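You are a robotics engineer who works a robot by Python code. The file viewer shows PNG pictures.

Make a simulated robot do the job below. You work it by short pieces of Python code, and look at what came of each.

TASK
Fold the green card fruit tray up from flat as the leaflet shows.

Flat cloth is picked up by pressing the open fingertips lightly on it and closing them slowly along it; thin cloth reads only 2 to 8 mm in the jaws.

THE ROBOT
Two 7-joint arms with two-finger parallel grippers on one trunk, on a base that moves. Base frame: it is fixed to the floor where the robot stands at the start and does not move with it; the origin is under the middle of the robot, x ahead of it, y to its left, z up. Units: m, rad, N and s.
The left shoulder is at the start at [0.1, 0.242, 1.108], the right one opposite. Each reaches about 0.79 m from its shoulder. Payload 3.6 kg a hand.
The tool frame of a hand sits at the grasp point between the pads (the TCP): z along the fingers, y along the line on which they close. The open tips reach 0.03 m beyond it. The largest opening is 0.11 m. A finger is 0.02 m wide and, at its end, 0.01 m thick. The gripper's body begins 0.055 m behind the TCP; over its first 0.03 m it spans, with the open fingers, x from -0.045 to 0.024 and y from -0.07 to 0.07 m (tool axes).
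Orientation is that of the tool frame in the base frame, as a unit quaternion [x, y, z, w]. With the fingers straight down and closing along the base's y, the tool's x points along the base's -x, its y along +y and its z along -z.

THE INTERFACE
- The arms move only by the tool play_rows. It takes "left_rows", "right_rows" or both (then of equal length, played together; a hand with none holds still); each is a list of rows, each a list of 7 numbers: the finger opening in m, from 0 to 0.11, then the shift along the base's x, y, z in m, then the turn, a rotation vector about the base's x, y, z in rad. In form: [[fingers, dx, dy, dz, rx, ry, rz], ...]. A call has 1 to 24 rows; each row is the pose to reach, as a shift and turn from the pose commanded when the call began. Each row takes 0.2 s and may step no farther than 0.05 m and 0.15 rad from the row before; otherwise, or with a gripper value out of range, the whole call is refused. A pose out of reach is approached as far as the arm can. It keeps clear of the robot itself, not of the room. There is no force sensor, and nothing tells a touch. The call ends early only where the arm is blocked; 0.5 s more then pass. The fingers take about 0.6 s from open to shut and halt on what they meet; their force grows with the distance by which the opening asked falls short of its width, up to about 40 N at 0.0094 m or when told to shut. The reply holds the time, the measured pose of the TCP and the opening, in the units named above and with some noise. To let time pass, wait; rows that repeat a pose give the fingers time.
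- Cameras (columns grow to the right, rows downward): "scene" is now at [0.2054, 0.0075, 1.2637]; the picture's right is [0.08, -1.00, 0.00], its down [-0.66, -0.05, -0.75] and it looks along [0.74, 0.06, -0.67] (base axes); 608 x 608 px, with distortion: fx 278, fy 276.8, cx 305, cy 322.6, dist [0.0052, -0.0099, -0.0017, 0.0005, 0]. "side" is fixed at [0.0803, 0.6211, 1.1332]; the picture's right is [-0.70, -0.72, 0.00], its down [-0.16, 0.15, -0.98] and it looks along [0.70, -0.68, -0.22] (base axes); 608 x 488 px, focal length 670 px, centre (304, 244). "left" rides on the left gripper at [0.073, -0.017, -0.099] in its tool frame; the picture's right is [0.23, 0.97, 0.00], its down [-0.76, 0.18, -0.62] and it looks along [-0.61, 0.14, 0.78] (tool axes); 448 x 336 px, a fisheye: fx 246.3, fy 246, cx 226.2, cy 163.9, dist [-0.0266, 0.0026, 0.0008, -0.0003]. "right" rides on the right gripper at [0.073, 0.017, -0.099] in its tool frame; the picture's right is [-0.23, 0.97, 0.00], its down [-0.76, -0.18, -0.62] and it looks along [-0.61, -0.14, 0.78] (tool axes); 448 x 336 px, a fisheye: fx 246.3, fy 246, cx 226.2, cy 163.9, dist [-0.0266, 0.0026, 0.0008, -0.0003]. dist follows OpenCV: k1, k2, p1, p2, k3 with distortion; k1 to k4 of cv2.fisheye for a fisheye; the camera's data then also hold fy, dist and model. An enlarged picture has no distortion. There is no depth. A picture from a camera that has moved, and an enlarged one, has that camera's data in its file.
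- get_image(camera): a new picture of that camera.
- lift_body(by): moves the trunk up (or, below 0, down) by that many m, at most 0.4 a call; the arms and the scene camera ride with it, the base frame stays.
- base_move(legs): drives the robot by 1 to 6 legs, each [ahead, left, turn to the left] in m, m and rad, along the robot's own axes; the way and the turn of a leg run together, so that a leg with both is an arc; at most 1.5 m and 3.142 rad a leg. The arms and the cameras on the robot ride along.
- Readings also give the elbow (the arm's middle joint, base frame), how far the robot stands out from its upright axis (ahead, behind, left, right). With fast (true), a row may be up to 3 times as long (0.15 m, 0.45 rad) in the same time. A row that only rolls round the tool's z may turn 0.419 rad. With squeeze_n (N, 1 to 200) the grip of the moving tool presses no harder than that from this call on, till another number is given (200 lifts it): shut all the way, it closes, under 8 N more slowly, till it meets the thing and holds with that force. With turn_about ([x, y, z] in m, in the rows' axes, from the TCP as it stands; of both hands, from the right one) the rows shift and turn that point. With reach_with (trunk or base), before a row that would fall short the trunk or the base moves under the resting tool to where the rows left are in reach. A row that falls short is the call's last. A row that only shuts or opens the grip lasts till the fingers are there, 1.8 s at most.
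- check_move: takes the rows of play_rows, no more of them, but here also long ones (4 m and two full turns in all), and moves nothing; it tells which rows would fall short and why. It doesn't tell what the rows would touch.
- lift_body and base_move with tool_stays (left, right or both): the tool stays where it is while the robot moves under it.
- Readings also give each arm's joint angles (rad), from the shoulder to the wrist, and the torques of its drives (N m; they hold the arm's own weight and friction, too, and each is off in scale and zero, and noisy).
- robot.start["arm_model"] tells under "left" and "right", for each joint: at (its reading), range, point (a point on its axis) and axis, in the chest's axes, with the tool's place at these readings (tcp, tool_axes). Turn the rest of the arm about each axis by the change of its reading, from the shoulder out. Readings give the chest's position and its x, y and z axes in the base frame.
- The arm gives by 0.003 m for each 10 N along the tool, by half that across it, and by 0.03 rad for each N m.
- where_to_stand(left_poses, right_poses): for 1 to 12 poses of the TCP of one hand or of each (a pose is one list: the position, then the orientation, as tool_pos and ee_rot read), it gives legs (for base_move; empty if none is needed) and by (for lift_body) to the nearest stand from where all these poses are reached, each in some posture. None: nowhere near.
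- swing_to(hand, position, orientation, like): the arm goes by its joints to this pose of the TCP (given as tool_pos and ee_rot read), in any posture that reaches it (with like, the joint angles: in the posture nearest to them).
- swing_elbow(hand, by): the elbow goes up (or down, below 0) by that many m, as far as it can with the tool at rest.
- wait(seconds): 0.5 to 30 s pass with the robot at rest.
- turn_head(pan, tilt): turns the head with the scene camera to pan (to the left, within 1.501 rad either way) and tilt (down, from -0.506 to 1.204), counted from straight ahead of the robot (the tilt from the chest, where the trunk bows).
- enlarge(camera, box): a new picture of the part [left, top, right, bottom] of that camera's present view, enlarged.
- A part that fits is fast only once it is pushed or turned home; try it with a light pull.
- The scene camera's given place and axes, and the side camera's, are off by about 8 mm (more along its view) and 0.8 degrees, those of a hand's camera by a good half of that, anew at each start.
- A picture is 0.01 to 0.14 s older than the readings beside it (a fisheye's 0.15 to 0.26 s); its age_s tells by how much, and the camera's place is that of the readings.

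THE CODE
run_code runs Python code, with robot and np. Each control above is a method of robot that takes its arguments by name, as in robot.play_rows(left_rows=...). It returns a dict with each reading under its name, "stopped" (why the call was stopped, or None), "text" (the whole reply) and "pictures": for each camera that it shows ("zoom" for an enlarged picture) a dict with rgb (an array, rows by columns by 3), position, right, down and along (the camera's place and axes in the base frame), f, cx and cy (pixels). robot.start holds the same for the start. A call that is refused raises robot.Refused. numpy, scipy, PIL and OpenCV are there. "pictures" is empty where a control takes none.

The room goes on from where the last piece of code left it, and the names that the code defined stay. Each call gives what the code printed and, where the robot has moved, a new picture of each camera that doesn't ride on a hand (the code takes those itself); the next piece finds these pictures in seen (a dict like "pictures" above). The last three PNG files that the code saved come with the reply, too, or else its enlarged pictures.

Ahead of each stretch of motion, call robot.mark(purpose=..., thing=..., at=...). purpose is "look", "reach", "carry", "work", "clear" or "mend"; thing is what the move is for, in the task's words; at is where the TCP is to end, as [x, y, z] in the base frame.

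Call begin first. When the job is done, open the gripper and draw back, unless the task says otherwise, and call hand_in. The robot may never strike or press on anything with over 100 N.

Request:
begin()

```text
The code runs in /workdir/runs/start0.
time: 0.0
left_tool_pos: [0.2859, 0.1994, 1.151]
left_ee_rot: [-0.001, 1.0, 0.0, -0.001]
left_finger_gap: 0.11
left_joint angles: [2.274, 0.867, -1.089, 2.29, -1.705, 2.491, -2.454]
left_joint torques: [8.86, -2.24, 3.64, -3.83, 0.03, 0.08, -0.02]
left_elbow: [0.2848, 0.4596, 1.2222]
right_tool_pos: [0.3333, -0.104, 1.0816]
right_ee_rot: [0.0, 1.0, 0.0, -0.001]
right_finger_gap: 0.1101
right_joint angles: [2.114, 0.56, -1.258, 2.236, -1.829, 2.201, -2.15]
right_joint torques: [10.7, 0.0, 6.46, -1.4, -0.04, 0.19, -0.13]
right_elbow: [0.3622, -0.3859, 1.2041]
trunk travel left (down, up): [-0.225, 0.538]
robot x, y, heading: [0.0016, 0.0015, 0.002]
stands out: [0.432, 0.27, 0.535, 0.452]
chest position: [0.0816, 0.0002, 1.1113]
chest axes: [[0.9747, 0.0, -0.2233], [0.0, 1.0, -0.0001], [0.2233, 0.0, 0.9747]]
head pan, tilt: [0.08, 0.728]
at 0 s; pictures: scene, side
```

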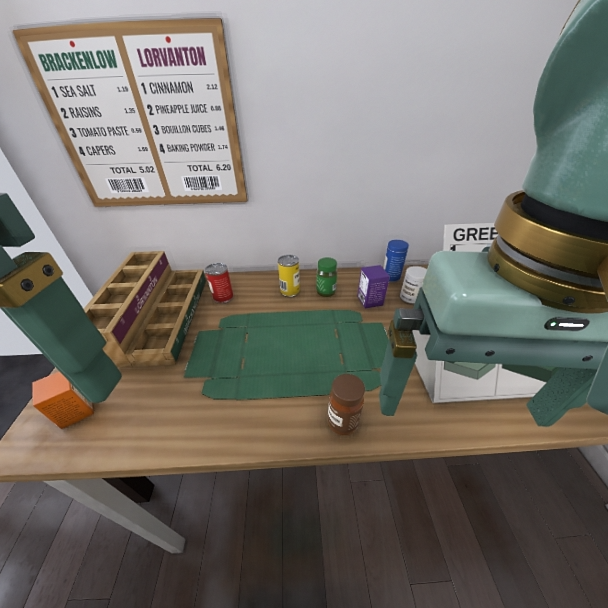

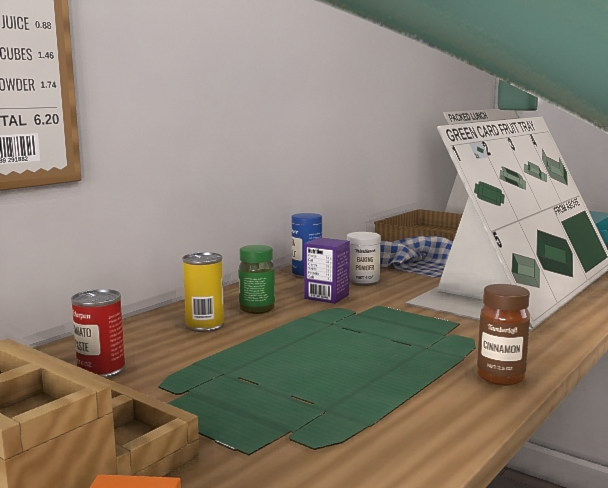

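```python
from PIL import Image
import cv2
print(robot.start.keys())
for k,v in robot.start['pictures'].items():
    print(k,{a:b for a,b in v.items() if a!='rgb'})
r=robot.enlarge(camera='side',box=[430,100,608,330]); Image.fromarray(r['pictures']['zoom']['rgb']).save('a.png'); print(r['text'])
r=robot.enlarge(camera='scene',box=[170,270,420,440]); Image.fromarray(r['pictures']['zoom']['rgb']).save('b.png'); print(r['text'])
r=robot.enlarge(camera='side',box=[140,280,500,470]); Image.fromarray(r['pictures']['zoom']['rgb']).save('c.png'); print(r['text'])
print(robot.start['arm_model'])
```

```text
dict_keys(['stopped', 'text', 'time', 'left_tool_pos', 'left_ee_rot', 'left_finger_gap', 'left_joint angles', 'left_joint torques', 'left_elbow', 'right_tool_pos', 'right_ee_rot', 'right_finger_gap', 'right_joint angles', 'right_joint torques', 'right_elbow', 'trunk travel left (down, up)', 'robot x, y, heading', 'stands out', 'chest position', 'chest axes', 'head pan, tilt', 'pictures', 'arm_model'])
scene {'position': array([0.2054, 0.0075, 1.2637]), 'right': array([ 0.0809, -0.9967,  0.    ]), 'down': array([-0.6633, -0.0538, -0.7465]), 'along': array([ 0.744 ,  0.0604, -0.6654]), 'f': 278.0, 'cx': 305.0, 'cy': 322.6, 'fy': 276.8, 'dist': array([ 0.0052, -0.0099, -0.0017,  0.0005,  0.    ]), 'model': 'radial', 'age_s': 0.036}
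right {'position': array([ 0.2593, -0.0886,  1.1785]), 'right': array([ 2.269e-01,  9.740e-01, -2.000e-04]), 'down': array([ 0.7627, -0.1775,  0.622 ]), 'along': array([ 0.6057, -0.1413, -0.783 ]), 'f': 246.3, 'cx': 226.2, 'cy': 163.9, 'fy': 246.0, 'dist': array([-0.0266,  0.0026,  0.0008, -0.0003]), 'model': 'fisheye', 'age_s': 0.213}
left {'position': array([0.2125, 0.1828, 1.2495]), 'right': array([-0.228 ,  0.9736, -0.0011]), 'down': array([0.7623, 0.1792, 0.6219]), 'along': array([ 0.6057,  0.141 , -0.7831]), 'f': 246.3, 'cx': 226.2, 'cy': 163.9, 'fy': 246.0, 'dist': array([-0.0266,  0.0026,  0.0008, -0.0003]), 'model': 'fisheye', 'age_s': 0.174}
side {'position': array([0.0803, 0.6211, 1.1332]), 'right': array([-0.6952, -0.7188,  0.    ]), 'down': array([-0.1587,  0.1535, -0.9753]), 'along': array([ 0.701 , -0.6781, -0.2207]), 'f': 670.4, 'cx': 304.0, 'cy': 244.0, 'age_s': 0.034}
2.12 times; it has an f, cx and cy of its own
2.43 times; it has an f, cx and cy of its own
1.69 times; it has an f, cx and cy of its own
{'left': {'at': [2.27364, 0.8676, -1.08909, 2.28917, -1.70431, 2.48989, -2.45341], 'range': [[-1.15192, 2.96706], [-0.40143, 2.56563], [-2.56563, 2.56563], [0.03491, 2.51327], [-2.86234, 2.86234], [-2.86234, 2.86234], [-3.00197, 3.00197]], 'point': [[0.0194, 0.1736, 0.0002], [0.0193, 0.2417, 0.0002], [0.0655, 0.3131, 0.0393], [0.1795, 0.4629, 0.1537], [0.1796, 0.3827, 0.2076], [0.1478, 0.1998, 0.2702], [0.16, 0.1997, 0.2166]], 'axis': [[0.0, -1.0, 0.0], [-0.6468, 0.0, 0.7627], [-0.4932, -0.7628, -0.4183], [0.8427, -0.2996, -0.4473], [0.162, 0.9335, -0.3199], [0.4245, 0.6706, 0.6083], [-0.2223, 0.0021, 0.975]], 'slides': [False, False, False, False, False, False, False], 'tcp': [0.1901, 0.1994, 0.085], 'tool_axes': [[-0.975, -0.0014, -0.2223], [-0.0009, 1.0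, -0.0024], [0.2223, -0.0021, -0.975]]}, 'right': {'at': [2.11324, 0.56095, -1.25768, 2.23489, -1.82963, 2.20121, -2.15077], 'range': [[-1.15192, 2.96706], [-0.40143, 2.56563], [-2.56563, 2.56563], [0.03491, 2.51327], [-2.86234, 2.86234], [-2.86234, 2.86234], [-3.00197, 3.00197]], 'point': [[0.0194, -0.1737, 0.0002], [0.0194, -0.2418, 0.0002], [0.0872, -0.2916, 0.0411], [0.2535, -0.3843, 0.1519], [0.2538, -0.2933, 0.1847], [0.2086, -0.1049, 0.2129], [0.2209, -0.1049, 0.1593]], 'axis': [[0.0, -1.0, 0.0], [0.5166, 0.0, -0.8562], [0.725, -0.532, 0.4374], [-0.6318, -0.2608, 0.7299], [-0.2309, 0.9623, 0.144], [-0.5949, 0.4742, -0.6491], [0.2229, 0.0001, -0.9748]], 'slides': [False, False, False, False, False, False, False], 'tcp': [0.251, -0.1049, 0.0277], 'tool_axes': [[-0.9748, -0.0005, -0.2229], [-0.0006, 1.0, -0.0001], [0.2229, 0.0001, -0.9748]]}}
at 0 s; pictures: a.png, b.png, c.png
```

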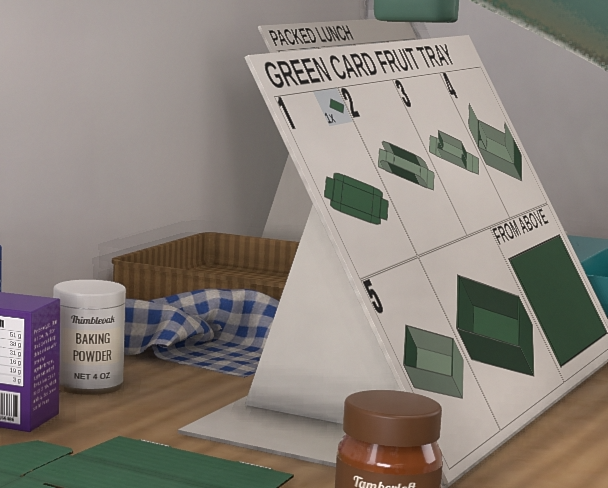

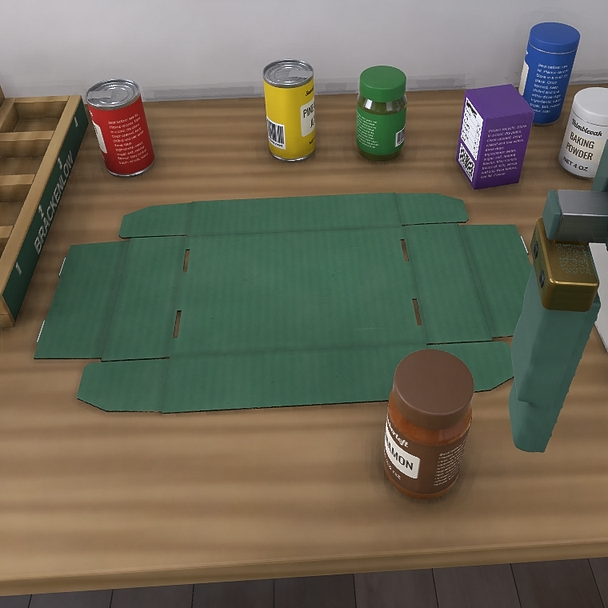

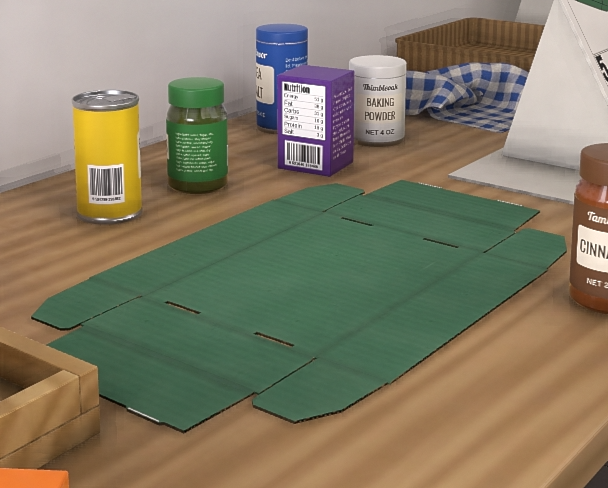

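```python
def zoom(cam,box,name=None):
    r=robot.enlarge(camera=cam,box=box); p=r['pictures']['zoom']
    if name: Image.fromarray(p['rgb']).save(name)
    return p
zoom('side',[465,140,565,220],'a.png')
zoom('side',[490,210,600,300],'b.png')
r=robot.get_image(camera='right');Image.fromarray(r['pictures']['right']['rgb']).resize((896,672)).save('c.png')
```

```text
at 0 s; pictures: a.png, b.png, c.png
```

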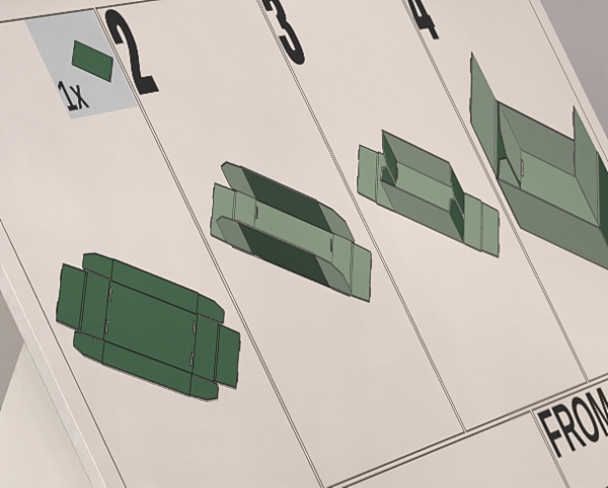

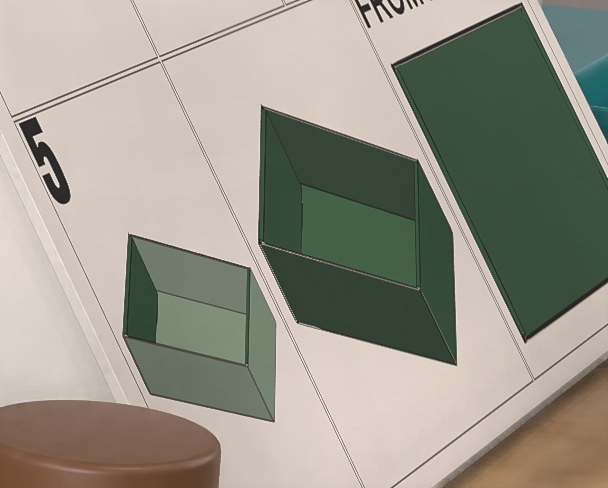

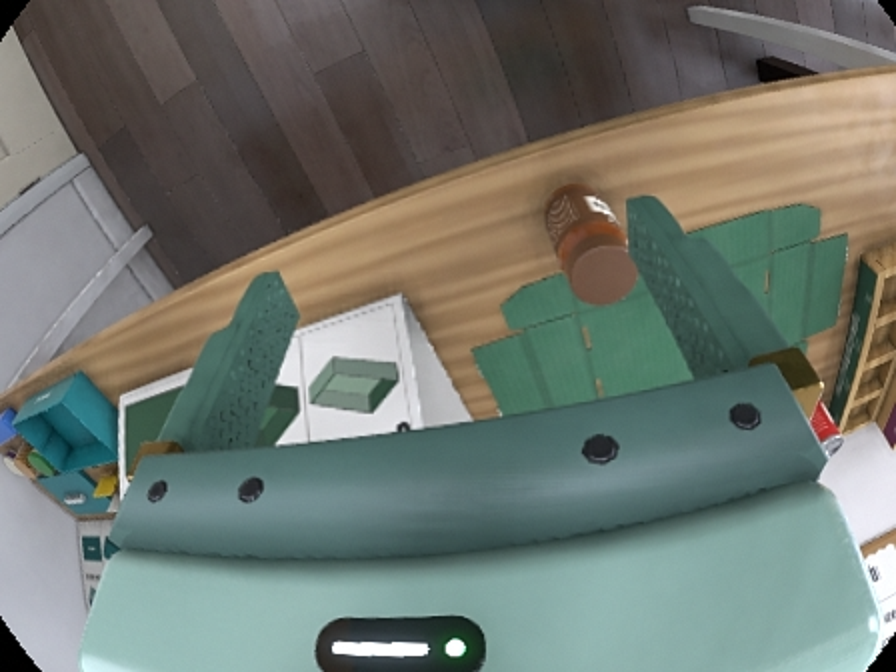

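```python
zoom('side',[515,130,595,200],'a.png')
zA=zoom('scene',[180,300,290,410],'b.png')
zB=zoom('scene',[290,295,400,405],'c.png')
print({a:b for a,b in zA.items() if a!='rgb'});print({a:b for a,b in zB.items() if a!='rgb'})
```

```text
{'position': array([0.2054, 0.0075, 1.2637]), 'right': array([ 0.0809, -0.9967,  0.    ]), 'down': array([-0.6633, -0.0538, -0.7465]), 'along': array([ 0.744 ,  0.0604, -0.6654]), 'f': 1527.1, 'cx': 688.9, 'cy': 124.3, 'age_s': 0.036}
{'position': array([0.2054, 0.0075, 1.2637]), 'right': array([ 0.0809, -0.9967,  0.    ]), 'down': array([-0.6633, -0.0538, -0.7465]), 'along': array([ 0.744 ,  0.0604, -0.6654]), 'f': 1528.4, 'cx': 84.2, 'cy': 152.3, 'age_s': 0.036}
at 0 s; pictures: a.png, b.png, c.png
```

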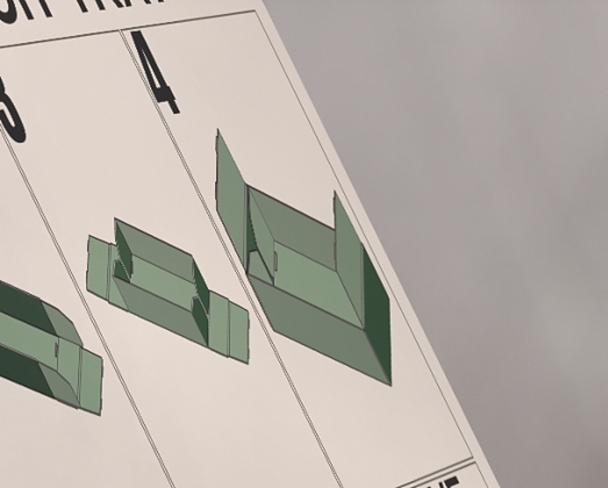

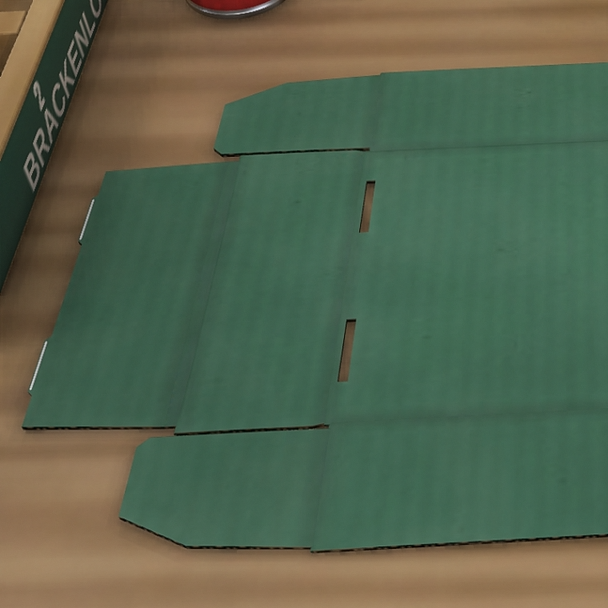

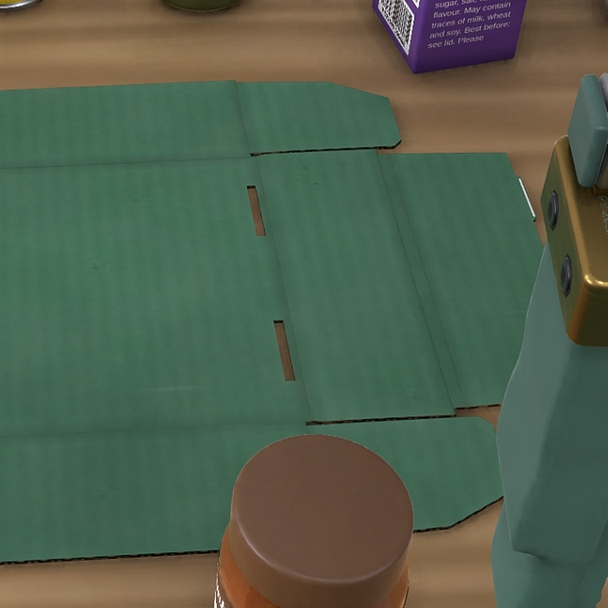

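```python
zC=zoom('side',[150,345,350,465],'a.png')
zD=zoom('side',[300,290,490,400],'b.png')
for z in (zC,zD):print({a:b for a,b in z.items() if a!='rgb'},z['rgb'].shape)
r=robot.get_image(camera='left');Image.fromarray(r['pictures']['left']['rgb']).resize((896,672)).save('c.png')
```

```text
{'position': array([0.0803, 0.6211, 1.1332]), 'right': array([-0.6952, -0.7188,  0.    ]), 'down': array([-0.1587,  0.1535, -0.9753]), 'along': array([ 0.701 , -0.6781, -0.2207]), 'f': 2038.0, 'cx': 468.2, 'cy': -245.4, 'age_s': 0.034} (488, 608, 3)
{'position': array([0.0803, 0.6211, 1.1332]), 'right': array([-0.6952, -0.7188,  0.    ]), 'down': array([-0.1587,  0.1535, -0.9753]), 'along': array([ 0.701 , -0.6781, -0.2207]), 'f': 2145.2, 'cx': 12.8, 'cy': -79.2, 'age_s': 0.034} (488, 608, 3)
at 0 s; pictures: a.png, b.png, c.png
```

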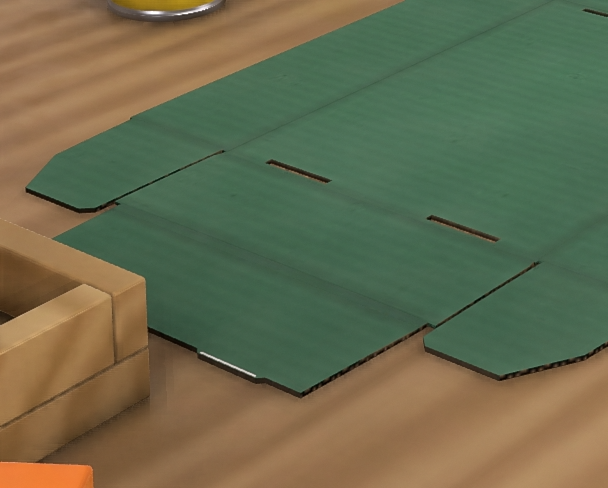

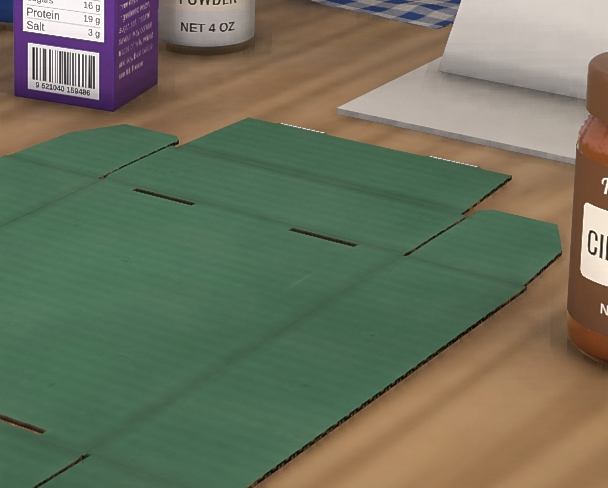

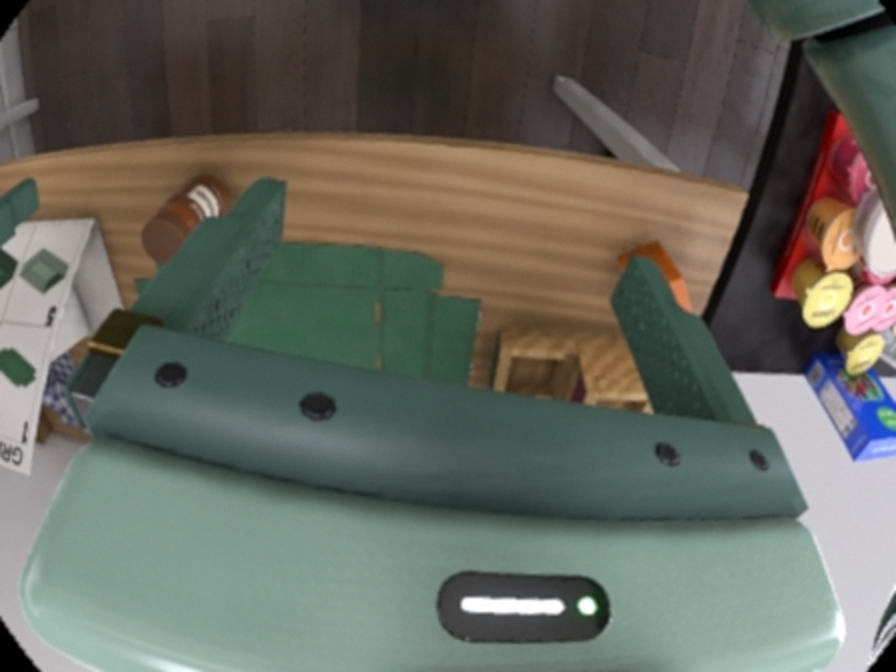

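```python
def ray(p,u,v):
    x=(u-p['cx'])/p['f']; y=(v-p['cy'])/p.get('fy',p['f'])
    if 'dist' in p and p.get('model')=='fisheye':
        K=np.array([[p['f'],0,p['cx']],[0,p['fy'],p['cy']],[0,0,1]])
        x,y=cv2.fisheye.undistortPoints(np.array([[[u,v]]],float),K,np.array(p['dist']))[0,0]
    elif 'dist' in p:
        K=np.array([[p['f'],0,p['cx']],[0,p['fy'],p['cy']],[0,0,1]])
        x,y=cv2.undistortPoints(np.array([[[u,v]]],float),K,np.array(p['dist']))[0,0]
    d=p['along']+x*p['right']+y*p['down']; return np.array(p['position']),d/np.linalg.norm(d)
def tri(*obs):
    A=np.zeros((3,3));b=np.zeros(3);rs=[]
    for p,u,v in obs:
        o,d=ray(p,u,v);M=np.eye(3)-np.outer(d,d);A+=M;b+=M@o;rs.append((M,o))
    X=np.linalg.solve(A,b);return X,max(np.linalg.norm(M@(X-o)) for M,o in rs)
def onz(p,u,v,z):
    o,d=ray(p,u,v);return o+d*(z-o[2])/d[2]
def proj(p,X):
    X=np.atleast_2d(X)-p['position'];c=np.stack([X@p['right'],X@p['down'],X@p['along']],1)
    K=np.array([[p['f'],0,p['cx']],[0,p.get('fy',p['f']),p['cy']],[0,0,1]])
    if p.get('model')=='fisheye':
        return cv2.fisheye.projectPoints(c[None],np.zeros(3),np.zeros(3),K,np.array(p['dist']))[0][0]
    return cv2.projectPoints(c,np.zeros(3),np.zeros(3),K,np.array(p.get('dist',np.zeros(5))))[0][:,0]
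np.set_printoptions(precision=4,suppress=True)
M={'slotLn':((zA,347,350),(zC,463,228)),'slotLf':((zA,367,207),(zC,298,171)),'nLn':((zA,328,426),(zC,538,262)),'nLf':((zA,369,150),(zC,224,151)),
'cLn':((zA,23,427),(zC,302,393)),'eLn':((zA,120,517),(zC,500,376)),'eLf':((zA,225,104),(zC,56,154)),'wLf':((zA,381,73),(zC,131,117)),
'slotRn':((zB,284,350),(zD,323,237)),'slotRf':((zB,256,211),(zD,164,197)),'nRn':((zB,306,424),(zD,405,254)),'nRf':((zB,251,155),(zD,101,178)),'cRf':((zB,507,153),(zD,248,118))}
for k,o in M.items(): print(k,*tri(*o))
```

```text
slotLn [0.5609 0.1638 0.8164] 0.005289809181560337
slotLf [0.6375 0.1747 0.8161] 0.00453678699525526
nLn [0.5262 0.1621 0.8155] 0.005547737292126664
nLf [0.6726 0.1824 0.8154] 0.004447084362190314
cLn [0.5185 0.2719 0.8138] 0.0053128958611812745
eLn [0.4835 0.2232 0.8146] 0.005699348287699855
eLf [0.6854 0.2474 0.8284] 0.0025119264479235453
wLf [0.7241 0.1892 0.8156] 0.004187388725318634
slotRn [ 0.5873 -0.0385  0.8197] 0.006117451525854261
slotRf [ 0.6636 -0.0281  0.8192] 0.00553432250573042
nRn [ 0.5524 -0.0458  0.8201] 0.0061260701265479535
nRf [ 0.6985 -0.026   0.8194] 0.005375161080891377
cRf [ 0.7075 -0.1362  0.8201] 0.005703591408197073
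at 0 s; pictures: none, as the robot has not moved
```

```python
def ortho(p,z,xr=(0.40,0.85),yr=(-0.25,0.40),s=1500):
    xs=xr[1]-np.arange(int((xr[1]-xr[0])*s))/s; ys=yr[1]-np.arange(int((yr[1]-yr[0])*s))/s
    Y,X=np.meshgrid(ys,xs);P=np.stack([X,Y,np.full_like(X,z)],-1).reshape(-1,3)
    uv=proj(p,P).reshape(X.shape+(2,)).astype(np.float32)
    im=cv2.remap(p['rgb'],uv[...,0],uv[...,1],cv2.INTER_LINEAR)
    for x in np.arange(np.ceil(xr[0]*20)/20,xr[1],0.05):
        r=int((xr[1]-x)*s);im[r:r+1,::4]=(255,255,0);cv2.putText(im,'%.2f'%x,(2,r-2),0,0.4,(255,255,255),1)
    for y in np.arange(np.ceil(yr[0]*20)/20,yr[1],0.05):
        c=int((yr[1]-y)*s);im[::4,c:c+1]=(255,255,0);cv2.putText(im,'%.2f'%y,(c+2,12),0,0.4,(255,255,255),1)
    return im
zS=zoom('scene',[140,220,440,480])
Image.fromarray(ortho(zS,0.817,xr=(0.35,0.95),yr=(-0.3,0.45))).save('a.png')
for nm,z,pts in [('A',zA,[(328,426),(369,150),(23,427),(107,171),(175,433),(240,155),(120,517),(137,443),(186,546),(312,549),(215,148),(225,104),(287,83),(381,73),(338,381),(356,320),(359,233),(375,181),(30,390),(46,342)]),('B',zB,[(306,424),(251,155),(507,153),(380,149),(394,153),(455,414),(235,81),(401,143),(390,97),(330,82),(247,186),(266,236),(274,321),(295,380)])]:
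    for q in pts: print(nm,q,onz(z,*q,0.817))
```

```text
A (328, 426) [0.5317 0.1643 0.817 ]
A (369, 150) [0.6771 0.1843 0.817 ]
A (23, 427) [0.5224 0.2735 0.817 ]
A (107, 171) [0.6551 0.2921 0.817 ]
A (175, 433) [0.5243 0.2181 0.817 ]
A (240, 155) [0.6695 0.2388 0.817 ]
A (120, 517) [0.4885 0.2252 0.817 ]
A (137, 443) [0.5189 0.2302 0.817 ]
A (186, 546) [0.4792 0.1991 0.817 ]
A (312, 549) [0.4815 0.1566 0.817 ]
A (215, 148) [0.673  0.2509 0.817 ]
A (225, 104) [0.7017 0.2555 0.817 ]
A (287, 83) [0.7182 0.2319 0.817 ]
A (381, 73) [0.7286 0.1911 0.817 ]
A (338, 381) [0.5521 0.1659 0.817 ]
A (356, 320) [0.5818 0.1664 0.817 ]
A (359, 233) [0.6277 0.1765 0.817 ]
A (375, 181) [0.6583 0.1772 0.817 ]
A (30, 390) [0.5389 0.2777 0.817 ]
A (46, 342) [0.5616 0.2809 0.817 ]
B (306, 424) [ 0.5624 -0.045   0.817 ]
B (251, 155) [ 0.709 -0.025  0.817]
B (507, 153) [ 0.7194 -0.137   0.817 ]
B (380, 149) [ 0.7176 -0.0816  0.817 ]
B (394, 153) [ 0.7154 -0.0875  0.817 ]
B (455, 414) [ 0.5715 -0.0998  0.817 ]
B (235, 81) [ 0.76   -0.0176  0.817 ]
B (401, 143) [ 0.7224 -0.0911  0.817 ]
B (390, 97) [ 0.7541 -0.0884  0.817 ]
B (330, 82) [ 0.7628 -0.0615  0.817 ]
B (247, 186) [ 0.6889 -0.0233  0.817 ]
B (266, 236) [ 0.6591 -0.0311  0.817 ]
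B (274, 321) [ 0.6121 -0.0339  0.817 ]
B (295, 380) [ 0.5829 -0.0414  0.817 ]
at 0 s; pictures: a.png
```

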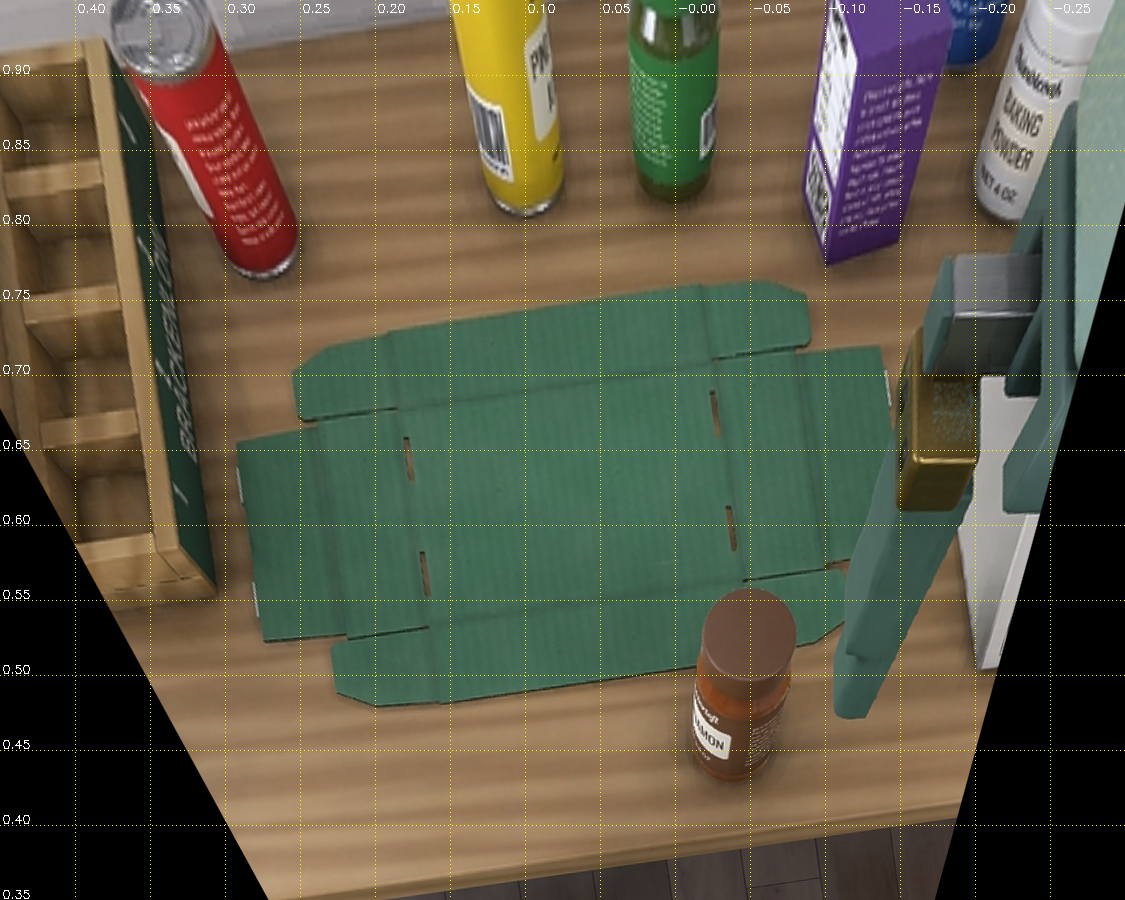

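```python
zF=zoom('scene',[350,300,470,420],'a.png')
zG=zoom('scene',[0,240,180,420],'b.png')
zH=zoom('right',[280,80,400,200],'c.png')
for z in (zF,zG,zH):print({a:b for a,b in z.items() if a!='rgb'},z['rgb'].shape)
S0=robot.start['pictures']['scene'];D0=robot.start['pictures']['side']
for k,(a,b) in {'leafTL':((444,224),(438,127)),'leafBL':((433,403),(536,327)),'cinTop':((347,388),(506,290)),'yelTop':((288,260),(202,258)),'grnTop':((327,262),(256,250)),'redTop':((216,269),(96,297)),'purTop':((374,272),(327,242)),'bakTop':((417,271),(364,235)),'rackNR':((171,349),(198,416))}.items():
    print(k,*tri((S0,*a),(D0,*b)))
```

```text
{'position': array([0.2054, 0.0075, 1.2637]), 'right': array([ 0.0809, -0.9967,  0.    ]), 'down': array([-0.6633, -0.0538, -0.7465]), 'along': array([ 0.744 ,  0.0604, -0.6654]), 'f': 1400.2, 'cx': -224.8, 'cy': 114.0, 'age_s': 0.036} (608, 608, 3)
{'position': array([0.2054, 0.0075, 1.2637]), 'right': array([ 0.0809, -0.9967,  0.    ]), 'down': array([-0.6633, -0.0538, -0.7465]), 'along': array([ 0.744 ,  0.0604, -0.6654]), 'f': 916.0, 'cx': 1019.3, 'cy': 276.6, 'age_s': 0.036} (608, 608, 3)
{'position': array([ 0.2593, -0.0886,  1.1785]), 'right': array([ 0.2269,  0.974 , -0.0002]), 'down': array([ 0.7627, -0.1775,  0.622 ]), 'along': array([ 0.6057, -0.1413, -0.783 ]), 'f': 642.8, 'cx': -143.6, 'cy': 308.0, 'age_s': 0.213} (448, 448, 3)
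leafTL [ 0.6332 -0.1699  1.0904] 0.005069785277853413
leafBL [ 0.4856 -0.1968  0.8286] 0.008421568522745684
cinTop [ 0.4422 -0.0353  0.9221] 0.005380412445267418
yelTop [0.8241 0.0997 0.9137] 0.0037453383079266035
grnTop [0.8267 0.0016 0.9096] 0.005035526850079775
redTop [0.7879 0.2755 0.9024] 0.002283272282102498
purTop [ 0.789  -0.1107  0.9097] 0.004436612266749507
bakTop [ 0.8064 -0.2163  0.9045] 0.006661011621006167
rackNR [0.5557 0.302  0.8507] 0.007289339491319914
at 0 s; pictures: a.png, b.png, c.png
```

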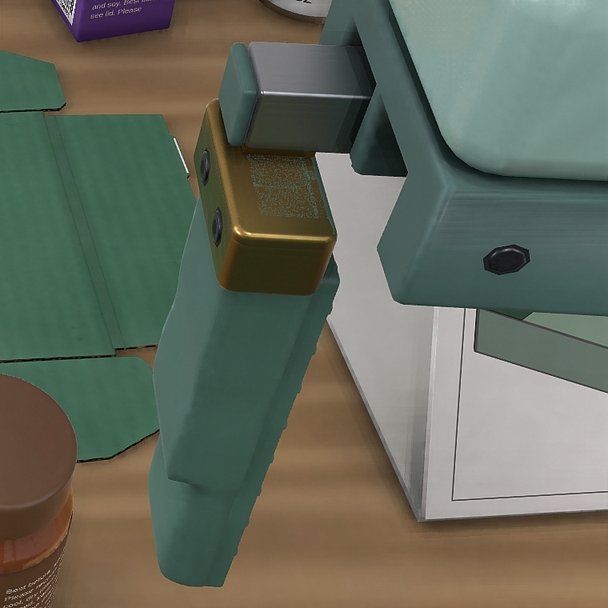

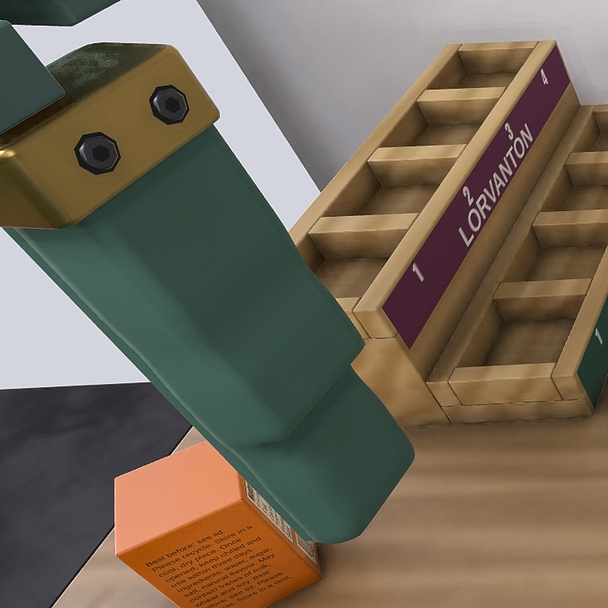

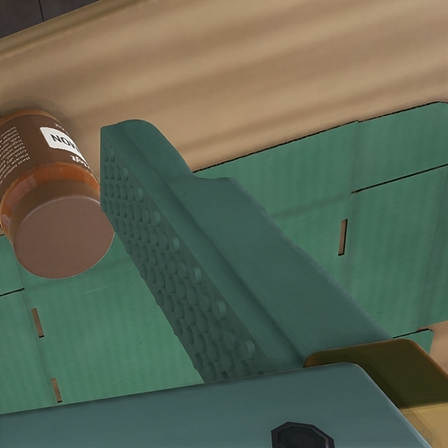

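```python
from scipy.spatial.transform import Rotation as R
T={'c':np.array([0.619,0.069,0.815]),'a':0.142}
def W(u,v,z=0):
    c,s=np.cos(T['a']),np.sin(T['a']);return T['c']+np.array([c*u-s*v,s*u+c*v,z])
def UV(X):
    c,s=np.cos(T['a']),np.sin(T['a']);d=np.array(X)-T['c'];return np.array([c*d[0]+s*d[1],-s*d[0]+c*d[1],d[2]])
R0=R.from_quat([0,1,0,0])
def ori(yaw=0,lu=0,lv=0):
    # yaw in deg from the default; the hand's top leans lu deg toward +u and lv deg toward +v
    return R.from_rotvec([0,0,T['a']])*R.from_rotvec(np.radians([-lv,lu,0]))*R.from_rotvec([0,0,np.radians(yaw)])*R0
def pose(u,v,z,*a): return list(W(u,v,z))+list(ori(*a).as_quat())
Lp=[pose(-0.08,0.04,0.03,-90),pose(0.08,0.04,0.03,-90,5),pose(0,0.18,0.03,0),pose(0.085,0.15,0.05,0)]
Rp=[pose(0,-0.04,0.03,90,0,-25),pose(0.085,-0.15,0.05,0),pose(-0.085,-0.15,0.05,0)]
print(robot.where_to_stand(left_poses=Lp,right_poses=Rp)['text'])
def rel(cur_p,cur_q,p):
    return list(np.array(p[:3])-cur_p)+list((R.from_quat(p[3:])*R.from_quat(cur_q).inv()).as_rotvec())
s=robot.start
print(robot.check_move(left_rows=[[0.11]+rel(s['left_tool_pos'],s['left_ee_rot'],p) for p in Lp[:2]]))
print(onz(S0,183,550,0),onz(S0,150,500,0),UV(onz(S0,300,462,0.815)),UV(onz(S0,60,473,0.815)))
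```

```text
legs: [[0.15, 0.0, 0.0]]
by: 0.0
{'stopped': None, 'text': 'left hand would fall short: row 1, 2 (row 1: joint 7 at its end (1 is at the shoulder); short by 0.191 m and 0.681 rad; the last pose is in reach with the trunk moved by -0.05 m; with reach_with the robot looks for a place from which the rows are in reach)', 'left hand would fall short': 'row 1, 2 (row 1: joint 7 at its end (1 is at the shoulder); short by 0.191 m and 0.681 rad; the last pose is in reach with the trunk moved by -0.05 m; with reach_with the robot looks for a place from which the rows are in reach)', 'pictures': {}}
[0.3617 0.4569 0.    ] [0.504  0.6512 0.    ] [-0.2412 -0.0053  0.    ] [-0.2372  0.3583  0.    ]
at 0 s; pictures: scene, side
```

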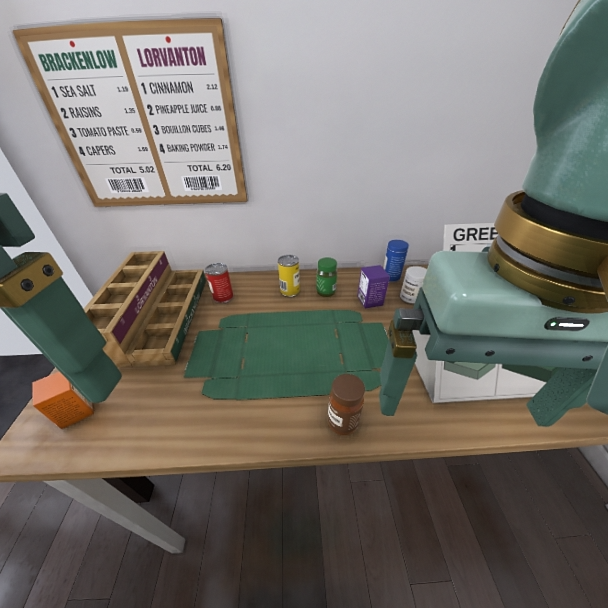

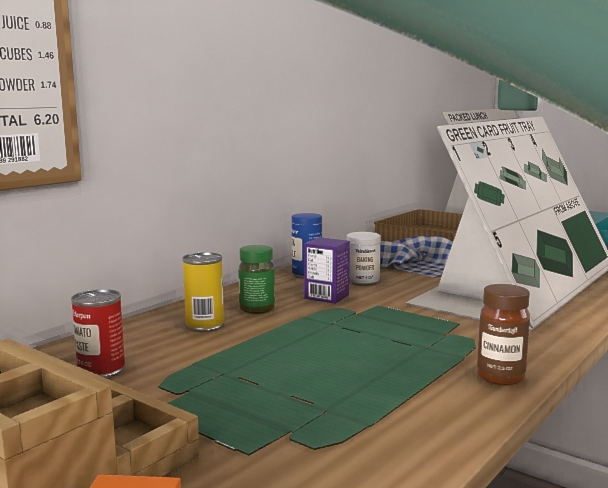

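```python
from scipy.optimize import least_squares
AM=robot.start['arm_model']
def fk(side,q,chest):
    m=AM[side];Rm=np.eye(3);t=np.zeros(3);pts=[]
    for i in range(7):
        p=np.array(m['point'][i]);a=np.array(m['axis'][i]);a=a/np.linalg.norm(a)
        pts.append(Rm@p+t)
        Ri=R.from_rotvec(a*(q[i]-m['at'][i])).as_matrix()
        t=t+Rm@(p-Ri@p);Rm=Rm@Ri
    cp,cR=chest
    return cp+cR@(Rm@np.array(m['tcp'])+t),cR@Rm@np.array(m['tool_axes']).T,[cp+cR@p for p in pts]
def chest_of(r): return np.array(r['chest position']),np.array(r['chest axes']).T
ch0=chest_of(s)
for sd in ('left','right'):
    p,Rm,pts=fk(sd,s[sd+'_joint angles'],ch0);print(p,s[sd+'_tool_pos'],np.array(pts))
def chest_at(u,v,dz=0,da=0):
    Rz=R.from_rotvec([0,0,T['a']+da]).as_matrix();o=W(u,v);o[2]=dz
    return o+Rz@ch0[0],Rz@ch0[1]
def ik(side,P,chest,q0,ez=None):
    lo,hi=np.array(AM[side]['range']).T;Rt=R.from_quat(P[3:])
    def f(q):
        p,Rm,pts=fk(side,q,chest)
        return np.r_[(p-P[:3])*10,(R.from_matrix(Rm)*Rt.inv()).as_rotvec(),0.003*(q-q0),0 if ez is None else 0.3*(pts[3][2]-ez)]
    o=least_squares(f,np.clip(q0,lo+1e-3,hi-1e-3),bounds=(lo,hi));p,Rm,pts=fk(side,o.x,chest)
    return o.x,np.linalg.norm(o.fun[:3])/10,np.linalg.norm(o.fun[3:6]),pts
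ch=chest_at(-0.46,0.03)
for sd,nm,a in [('left','nearwall',(-0.08,0.04,0.03,-90)),('left','farwall',(0.08,0.04,0.03,-90)),('left','nearwall+',(-0.08,0.04,0.03,90)),('left','farwall+',(0.08,0.04,0.03,90)),('left','end',(0,0.17,0.03,0)),('right','near',(-0.08,-0.02,0.03,90)),('right','far',(0.08,-0.02,0.03,90)),('right','near-',(-0.08,-0.02,0.03,-90)),('right','far-',(0.08,-0.02,0.03,-90)),('right','hold',(0,-0.04,0.03,0)),('right','ear',(0.085,-0.15,0.05,0))]:
    for ez in (1.0,1.1,1.2):
        q,e,er,pts=ik(sd,np.array(pose(*a)),ch,np.array(s[sd+'_joint angles']),ez)
        print(sd,nm,ez,np.round(q,2),'%.3f %.3f'%(e,er),'elb',np.round(UV(pts[3]),2))
```

```text
[0.2857 0.1996 1.1516] [0.2859, 0.1994, 1.151] [[0.1006 0.1738 1.1071]
 [0.1005 0.2419 1.1072]
 [0.1542 0.3133 1.135 ]
 [0.291  0.463  1.2211]
 [0.303  0.3827 1.2736]
 [0.2857 0.1998 1.3416]
 [0.2857 0.1997 1.2866]]
[ 0.332  -0.1046  1.0822] [0.3333, -0.104, 1.0816] [[ 0.1006 -0.1735  1.1072]
 [ 0.1006 -0.2416  1.1072]
 [ 0.1758 -0.2913  1.132 ]
 [ 0.3627 -0.3838  1.203 ]
 [ 0.3701 -0.2928  1.2348]
 [ 0.332  -0.1044  1.2722]
 [ 0.332  -0.1045  1.2172]]
left nearwall 1.0 [ 2.34 -0.05 -2.32  2.08 -1.64  0.78 -3.  ] 0.002 0.087 elb [-0.08  0.24  0.44]
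left nearwall 1.1 [ 2.36 -0.06 -2.33  2.08 -1.61  0.75 -3.  ] 0.002 0.086 elb [-0.09  0.23  0.44]
left nearwall 1.2 [ 2.38 -0.08 -2.35  2.08 -1.59  0.73 -3.  ] 0.002 0.086 elb [-0.09  0.23  0.44]
left farwall 1.0 [ 2.34 -0.13 -2.57  1.74 -1.62  0.5  -3.  ] 0.008 0.376 elb [-0.08  0.22  0.43]
left farwall 1.1 [ 2.34 -0.13 -2.57  1.74 -1.62  0.5  -3.  ] 0.008 0.376 elb [-0.08  0.22  0.43]
left farwall 1.2 [ 2.34 -0.13 -2.57  1.74 -1.62  0.5  -3.  ] 0.008 0.376 elb [-0.08  0.22  0.43]
left nearwall+ 1.0 [ 1.43  0.27 -1.46  2.01 -2.63  2.14 -0.61] 0.000 0.000 elb [-0.07  0.33  0.18]
left nearwall+ 1.1 [ 1.79  0.25 -1.81  2.01 -2.16  1.62 -0.28] 0.000 0.000 elb [-0.05  0.32  0.28]
left nearwall+ 1.2 [ 2.14  0.1  -2.14  2.01 -1.75  1.12 -0.1 ] 0.000 0.000 elb [-0.06  0.28  0.38]
left farwall+ 1.0 [ 1.42  0.14 -1.25  1.37 -2.74  2.15 -1.19] 0.000 0.000 elb [-0.07  0.29  0.19]
left farwall+ 1.1 [ 1.79  0.15 -1.8   1.37 -2.    1.6  -0.84] 0.000 0.000 elb [-0.05  0.29  0.28]
left farwall+ 1.2 [ 2.16 -0.06 -2.4   1.37 -1.19  1.06 -0.83] 0.000 0.000 elb [-0.06  0.23  0.38]
left end 1.0 [ 1.36  0.63 -1.28  1.97 -2.63  2.13 -2.62] 0.000 0.000 elb [-0.11  0.43  0.19]
left end 1.1 [ 1.79  0.64 -1.81  1.97 -2.15  1.62 -2.29] 0.000 0.000 elb [-0.09  0.44  0.28]
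left end 1.2 [ 2.18  0.47 -2.3   1.97 -1.72  1.11 -2.12] 0.000 0.000 elb [-0.09  0.39  0.38]
right near 1.0 [ 2.4   0.01 -2.41  2.17 -1.65  0.69 -3.  ] 0.002 0.075 elb [-0.09 -0.2   0.45]
right near 1.1 [ 2.42 -0.01 -2.43  2.17 -1.62  0.66 -3.  ] 0.002 0.074 elb [-0.09 -0.19  0.46]
right near 1.2 [ 2.43 -0.03 -2.44  2.17 -1.59  0.63 -3.  ] 0.002 0.074 elb [-0.1  -0.18  0.46]
right far 1.0 [ 2.34 -0.01 -2.57  1.81 -1.74  0.55 -3.  ] 0.008 0.367 elb [-0.08 -0.19  0.43]
right far 1.1 [ 2.34 -0.01 -2.57  1.81 -1.74  0.55 -3.  ] 0.008 0.367 elb [-0.08 -0.19  0.43]
right far 1.2 [ 2.34 -0.01 -2.57  1.81 -1.74  0.55 -3.  ] 0.008 0.367 elb [-0.08 -0.19  0.43]
right near- 1.0 [ 1.42  0.4  -1.44  2.11 -2.63  2.14 -0.65] 0.000 0.000 elb [-0.08 -0.31  0.18]
right near- 1.1 [ 1.79  0.38 -1.82  2.11 -2.19  1.62 -0.31] 0.000 0.000 elb [-0.06 -0.3   0.28]
right near- 1.2 [ 2.15  0.23 -2.17  2.11 -1.82  1.13 -0.11] 0.000 0.000 elb [-0.06 -0.26  0.38]
right far- 1.0 [ 1.41  0.26 -1.26  1.47 -2.71  2.15 -1.2 ] 0.000 0.000 elb [-0.07 -0.27  0.19]
right far- 1.1 [ 1.79  0.28 -1.8   1.47 -2.03  1.6  -0.86] 0.000 0.000 elb [-0.05 -0.27  0.28]
right far- 1.2 [ 2.16  0.07 -2.36  1.47 -1.31  1.07 -0.81] 0.000 0.000 elb [-0.06 -0.21  0.38]
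right hold 1.0 [ 1.41  0.43 -1.35  1.86 -2.63  2.13 -2.51] 0.000 0.000 elb [-0.08 -0.32  0.19]
right hold 1.1 [ 1.79  0.43 -1.8   1.86 -2.12  1.61 -2.18] 0.000 0.000 elb [-0.06 -0.31  0.28]
right hold 1.2 [ 2.16  0.26 -2.24  1.86 -1.65  1.11 -2.03] 0.000 0.000 elb [-0.07 -0.27  0.38]
right ear 1.0 [ 1.36  0.59 -1.12  1.64 -2.72  2.23 -3.  ] 0.000 0.000 elb [-0.11 -0.36  0.19]
right ear 1.1 [ 1.78  0.64 -1.72  1.64 -2.11  1.7  -2.65] 0.000 0.000 elb [-0.09 -0.37  0.28]
right ear 1.2 [ 2.19  0.47 -2.32  1.64 -1.53  1.19 -2.54] 0.000 0.000 elb [-0.09 -0.33  0.38]
at 0 s; pictures: none, as the robot has not moved
```

```python
robot.mark(purpose='look',thing='green card fruit tray',at=list(s['left_tool_pos']))
r=robot.turn_head(pan=0.0,tilt=1.1);print(r['text'])
```

```text
time: 1.2
left_tool_pos: [0.286, 0.1994, 1.1512]
left_ee_rot: [-0.001, 1.0, 0.0, -0.001]
left_finger_gap: 0.11
left_joint angles: [2.274, 0.867, -1.089, 2.288, -1.705, 2.491, -2.454]
left_joint torques: [8.73, -2.29, 3.6, -3.72, 0.04, 0.07, -0.02]
left_elbow: [0.2848, 0.4596, 1.2222]
right_tool_pos: [0.3329, -0.104, 1.0813]
right_ee_rot: [0.0, 1.0, 0.0, -0.001]
right_finger_gap: 0.1101
right_joint angles: [2.112, 0.56, -1.257, 2.236, -1.829, 2.201, -2.149]
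right_joint torques: [10.55, 0.03, 6.52, -1.58, -0.06, 0.2, -0.11]
right_elbow: [0.3622, -0.3859, 1.2041]
trunk travel left (down, up): [-0.225, 0.538]
robot x, y, heading: [0.0016, 0.0015, 0.002]
stands out: [0.432, 0.27, 0.535, 0.452]
chest position: [0.0816, 0.0001, 1.1113]
chest axes: [[0.9747, 0.0, -0.2233], [0.0, 1.0, 0.0], [0.2233, 0.0, 0.9747]]
head pan, tilt: [0.0, 1.101]
at 1 s; pictures: scene, side
```

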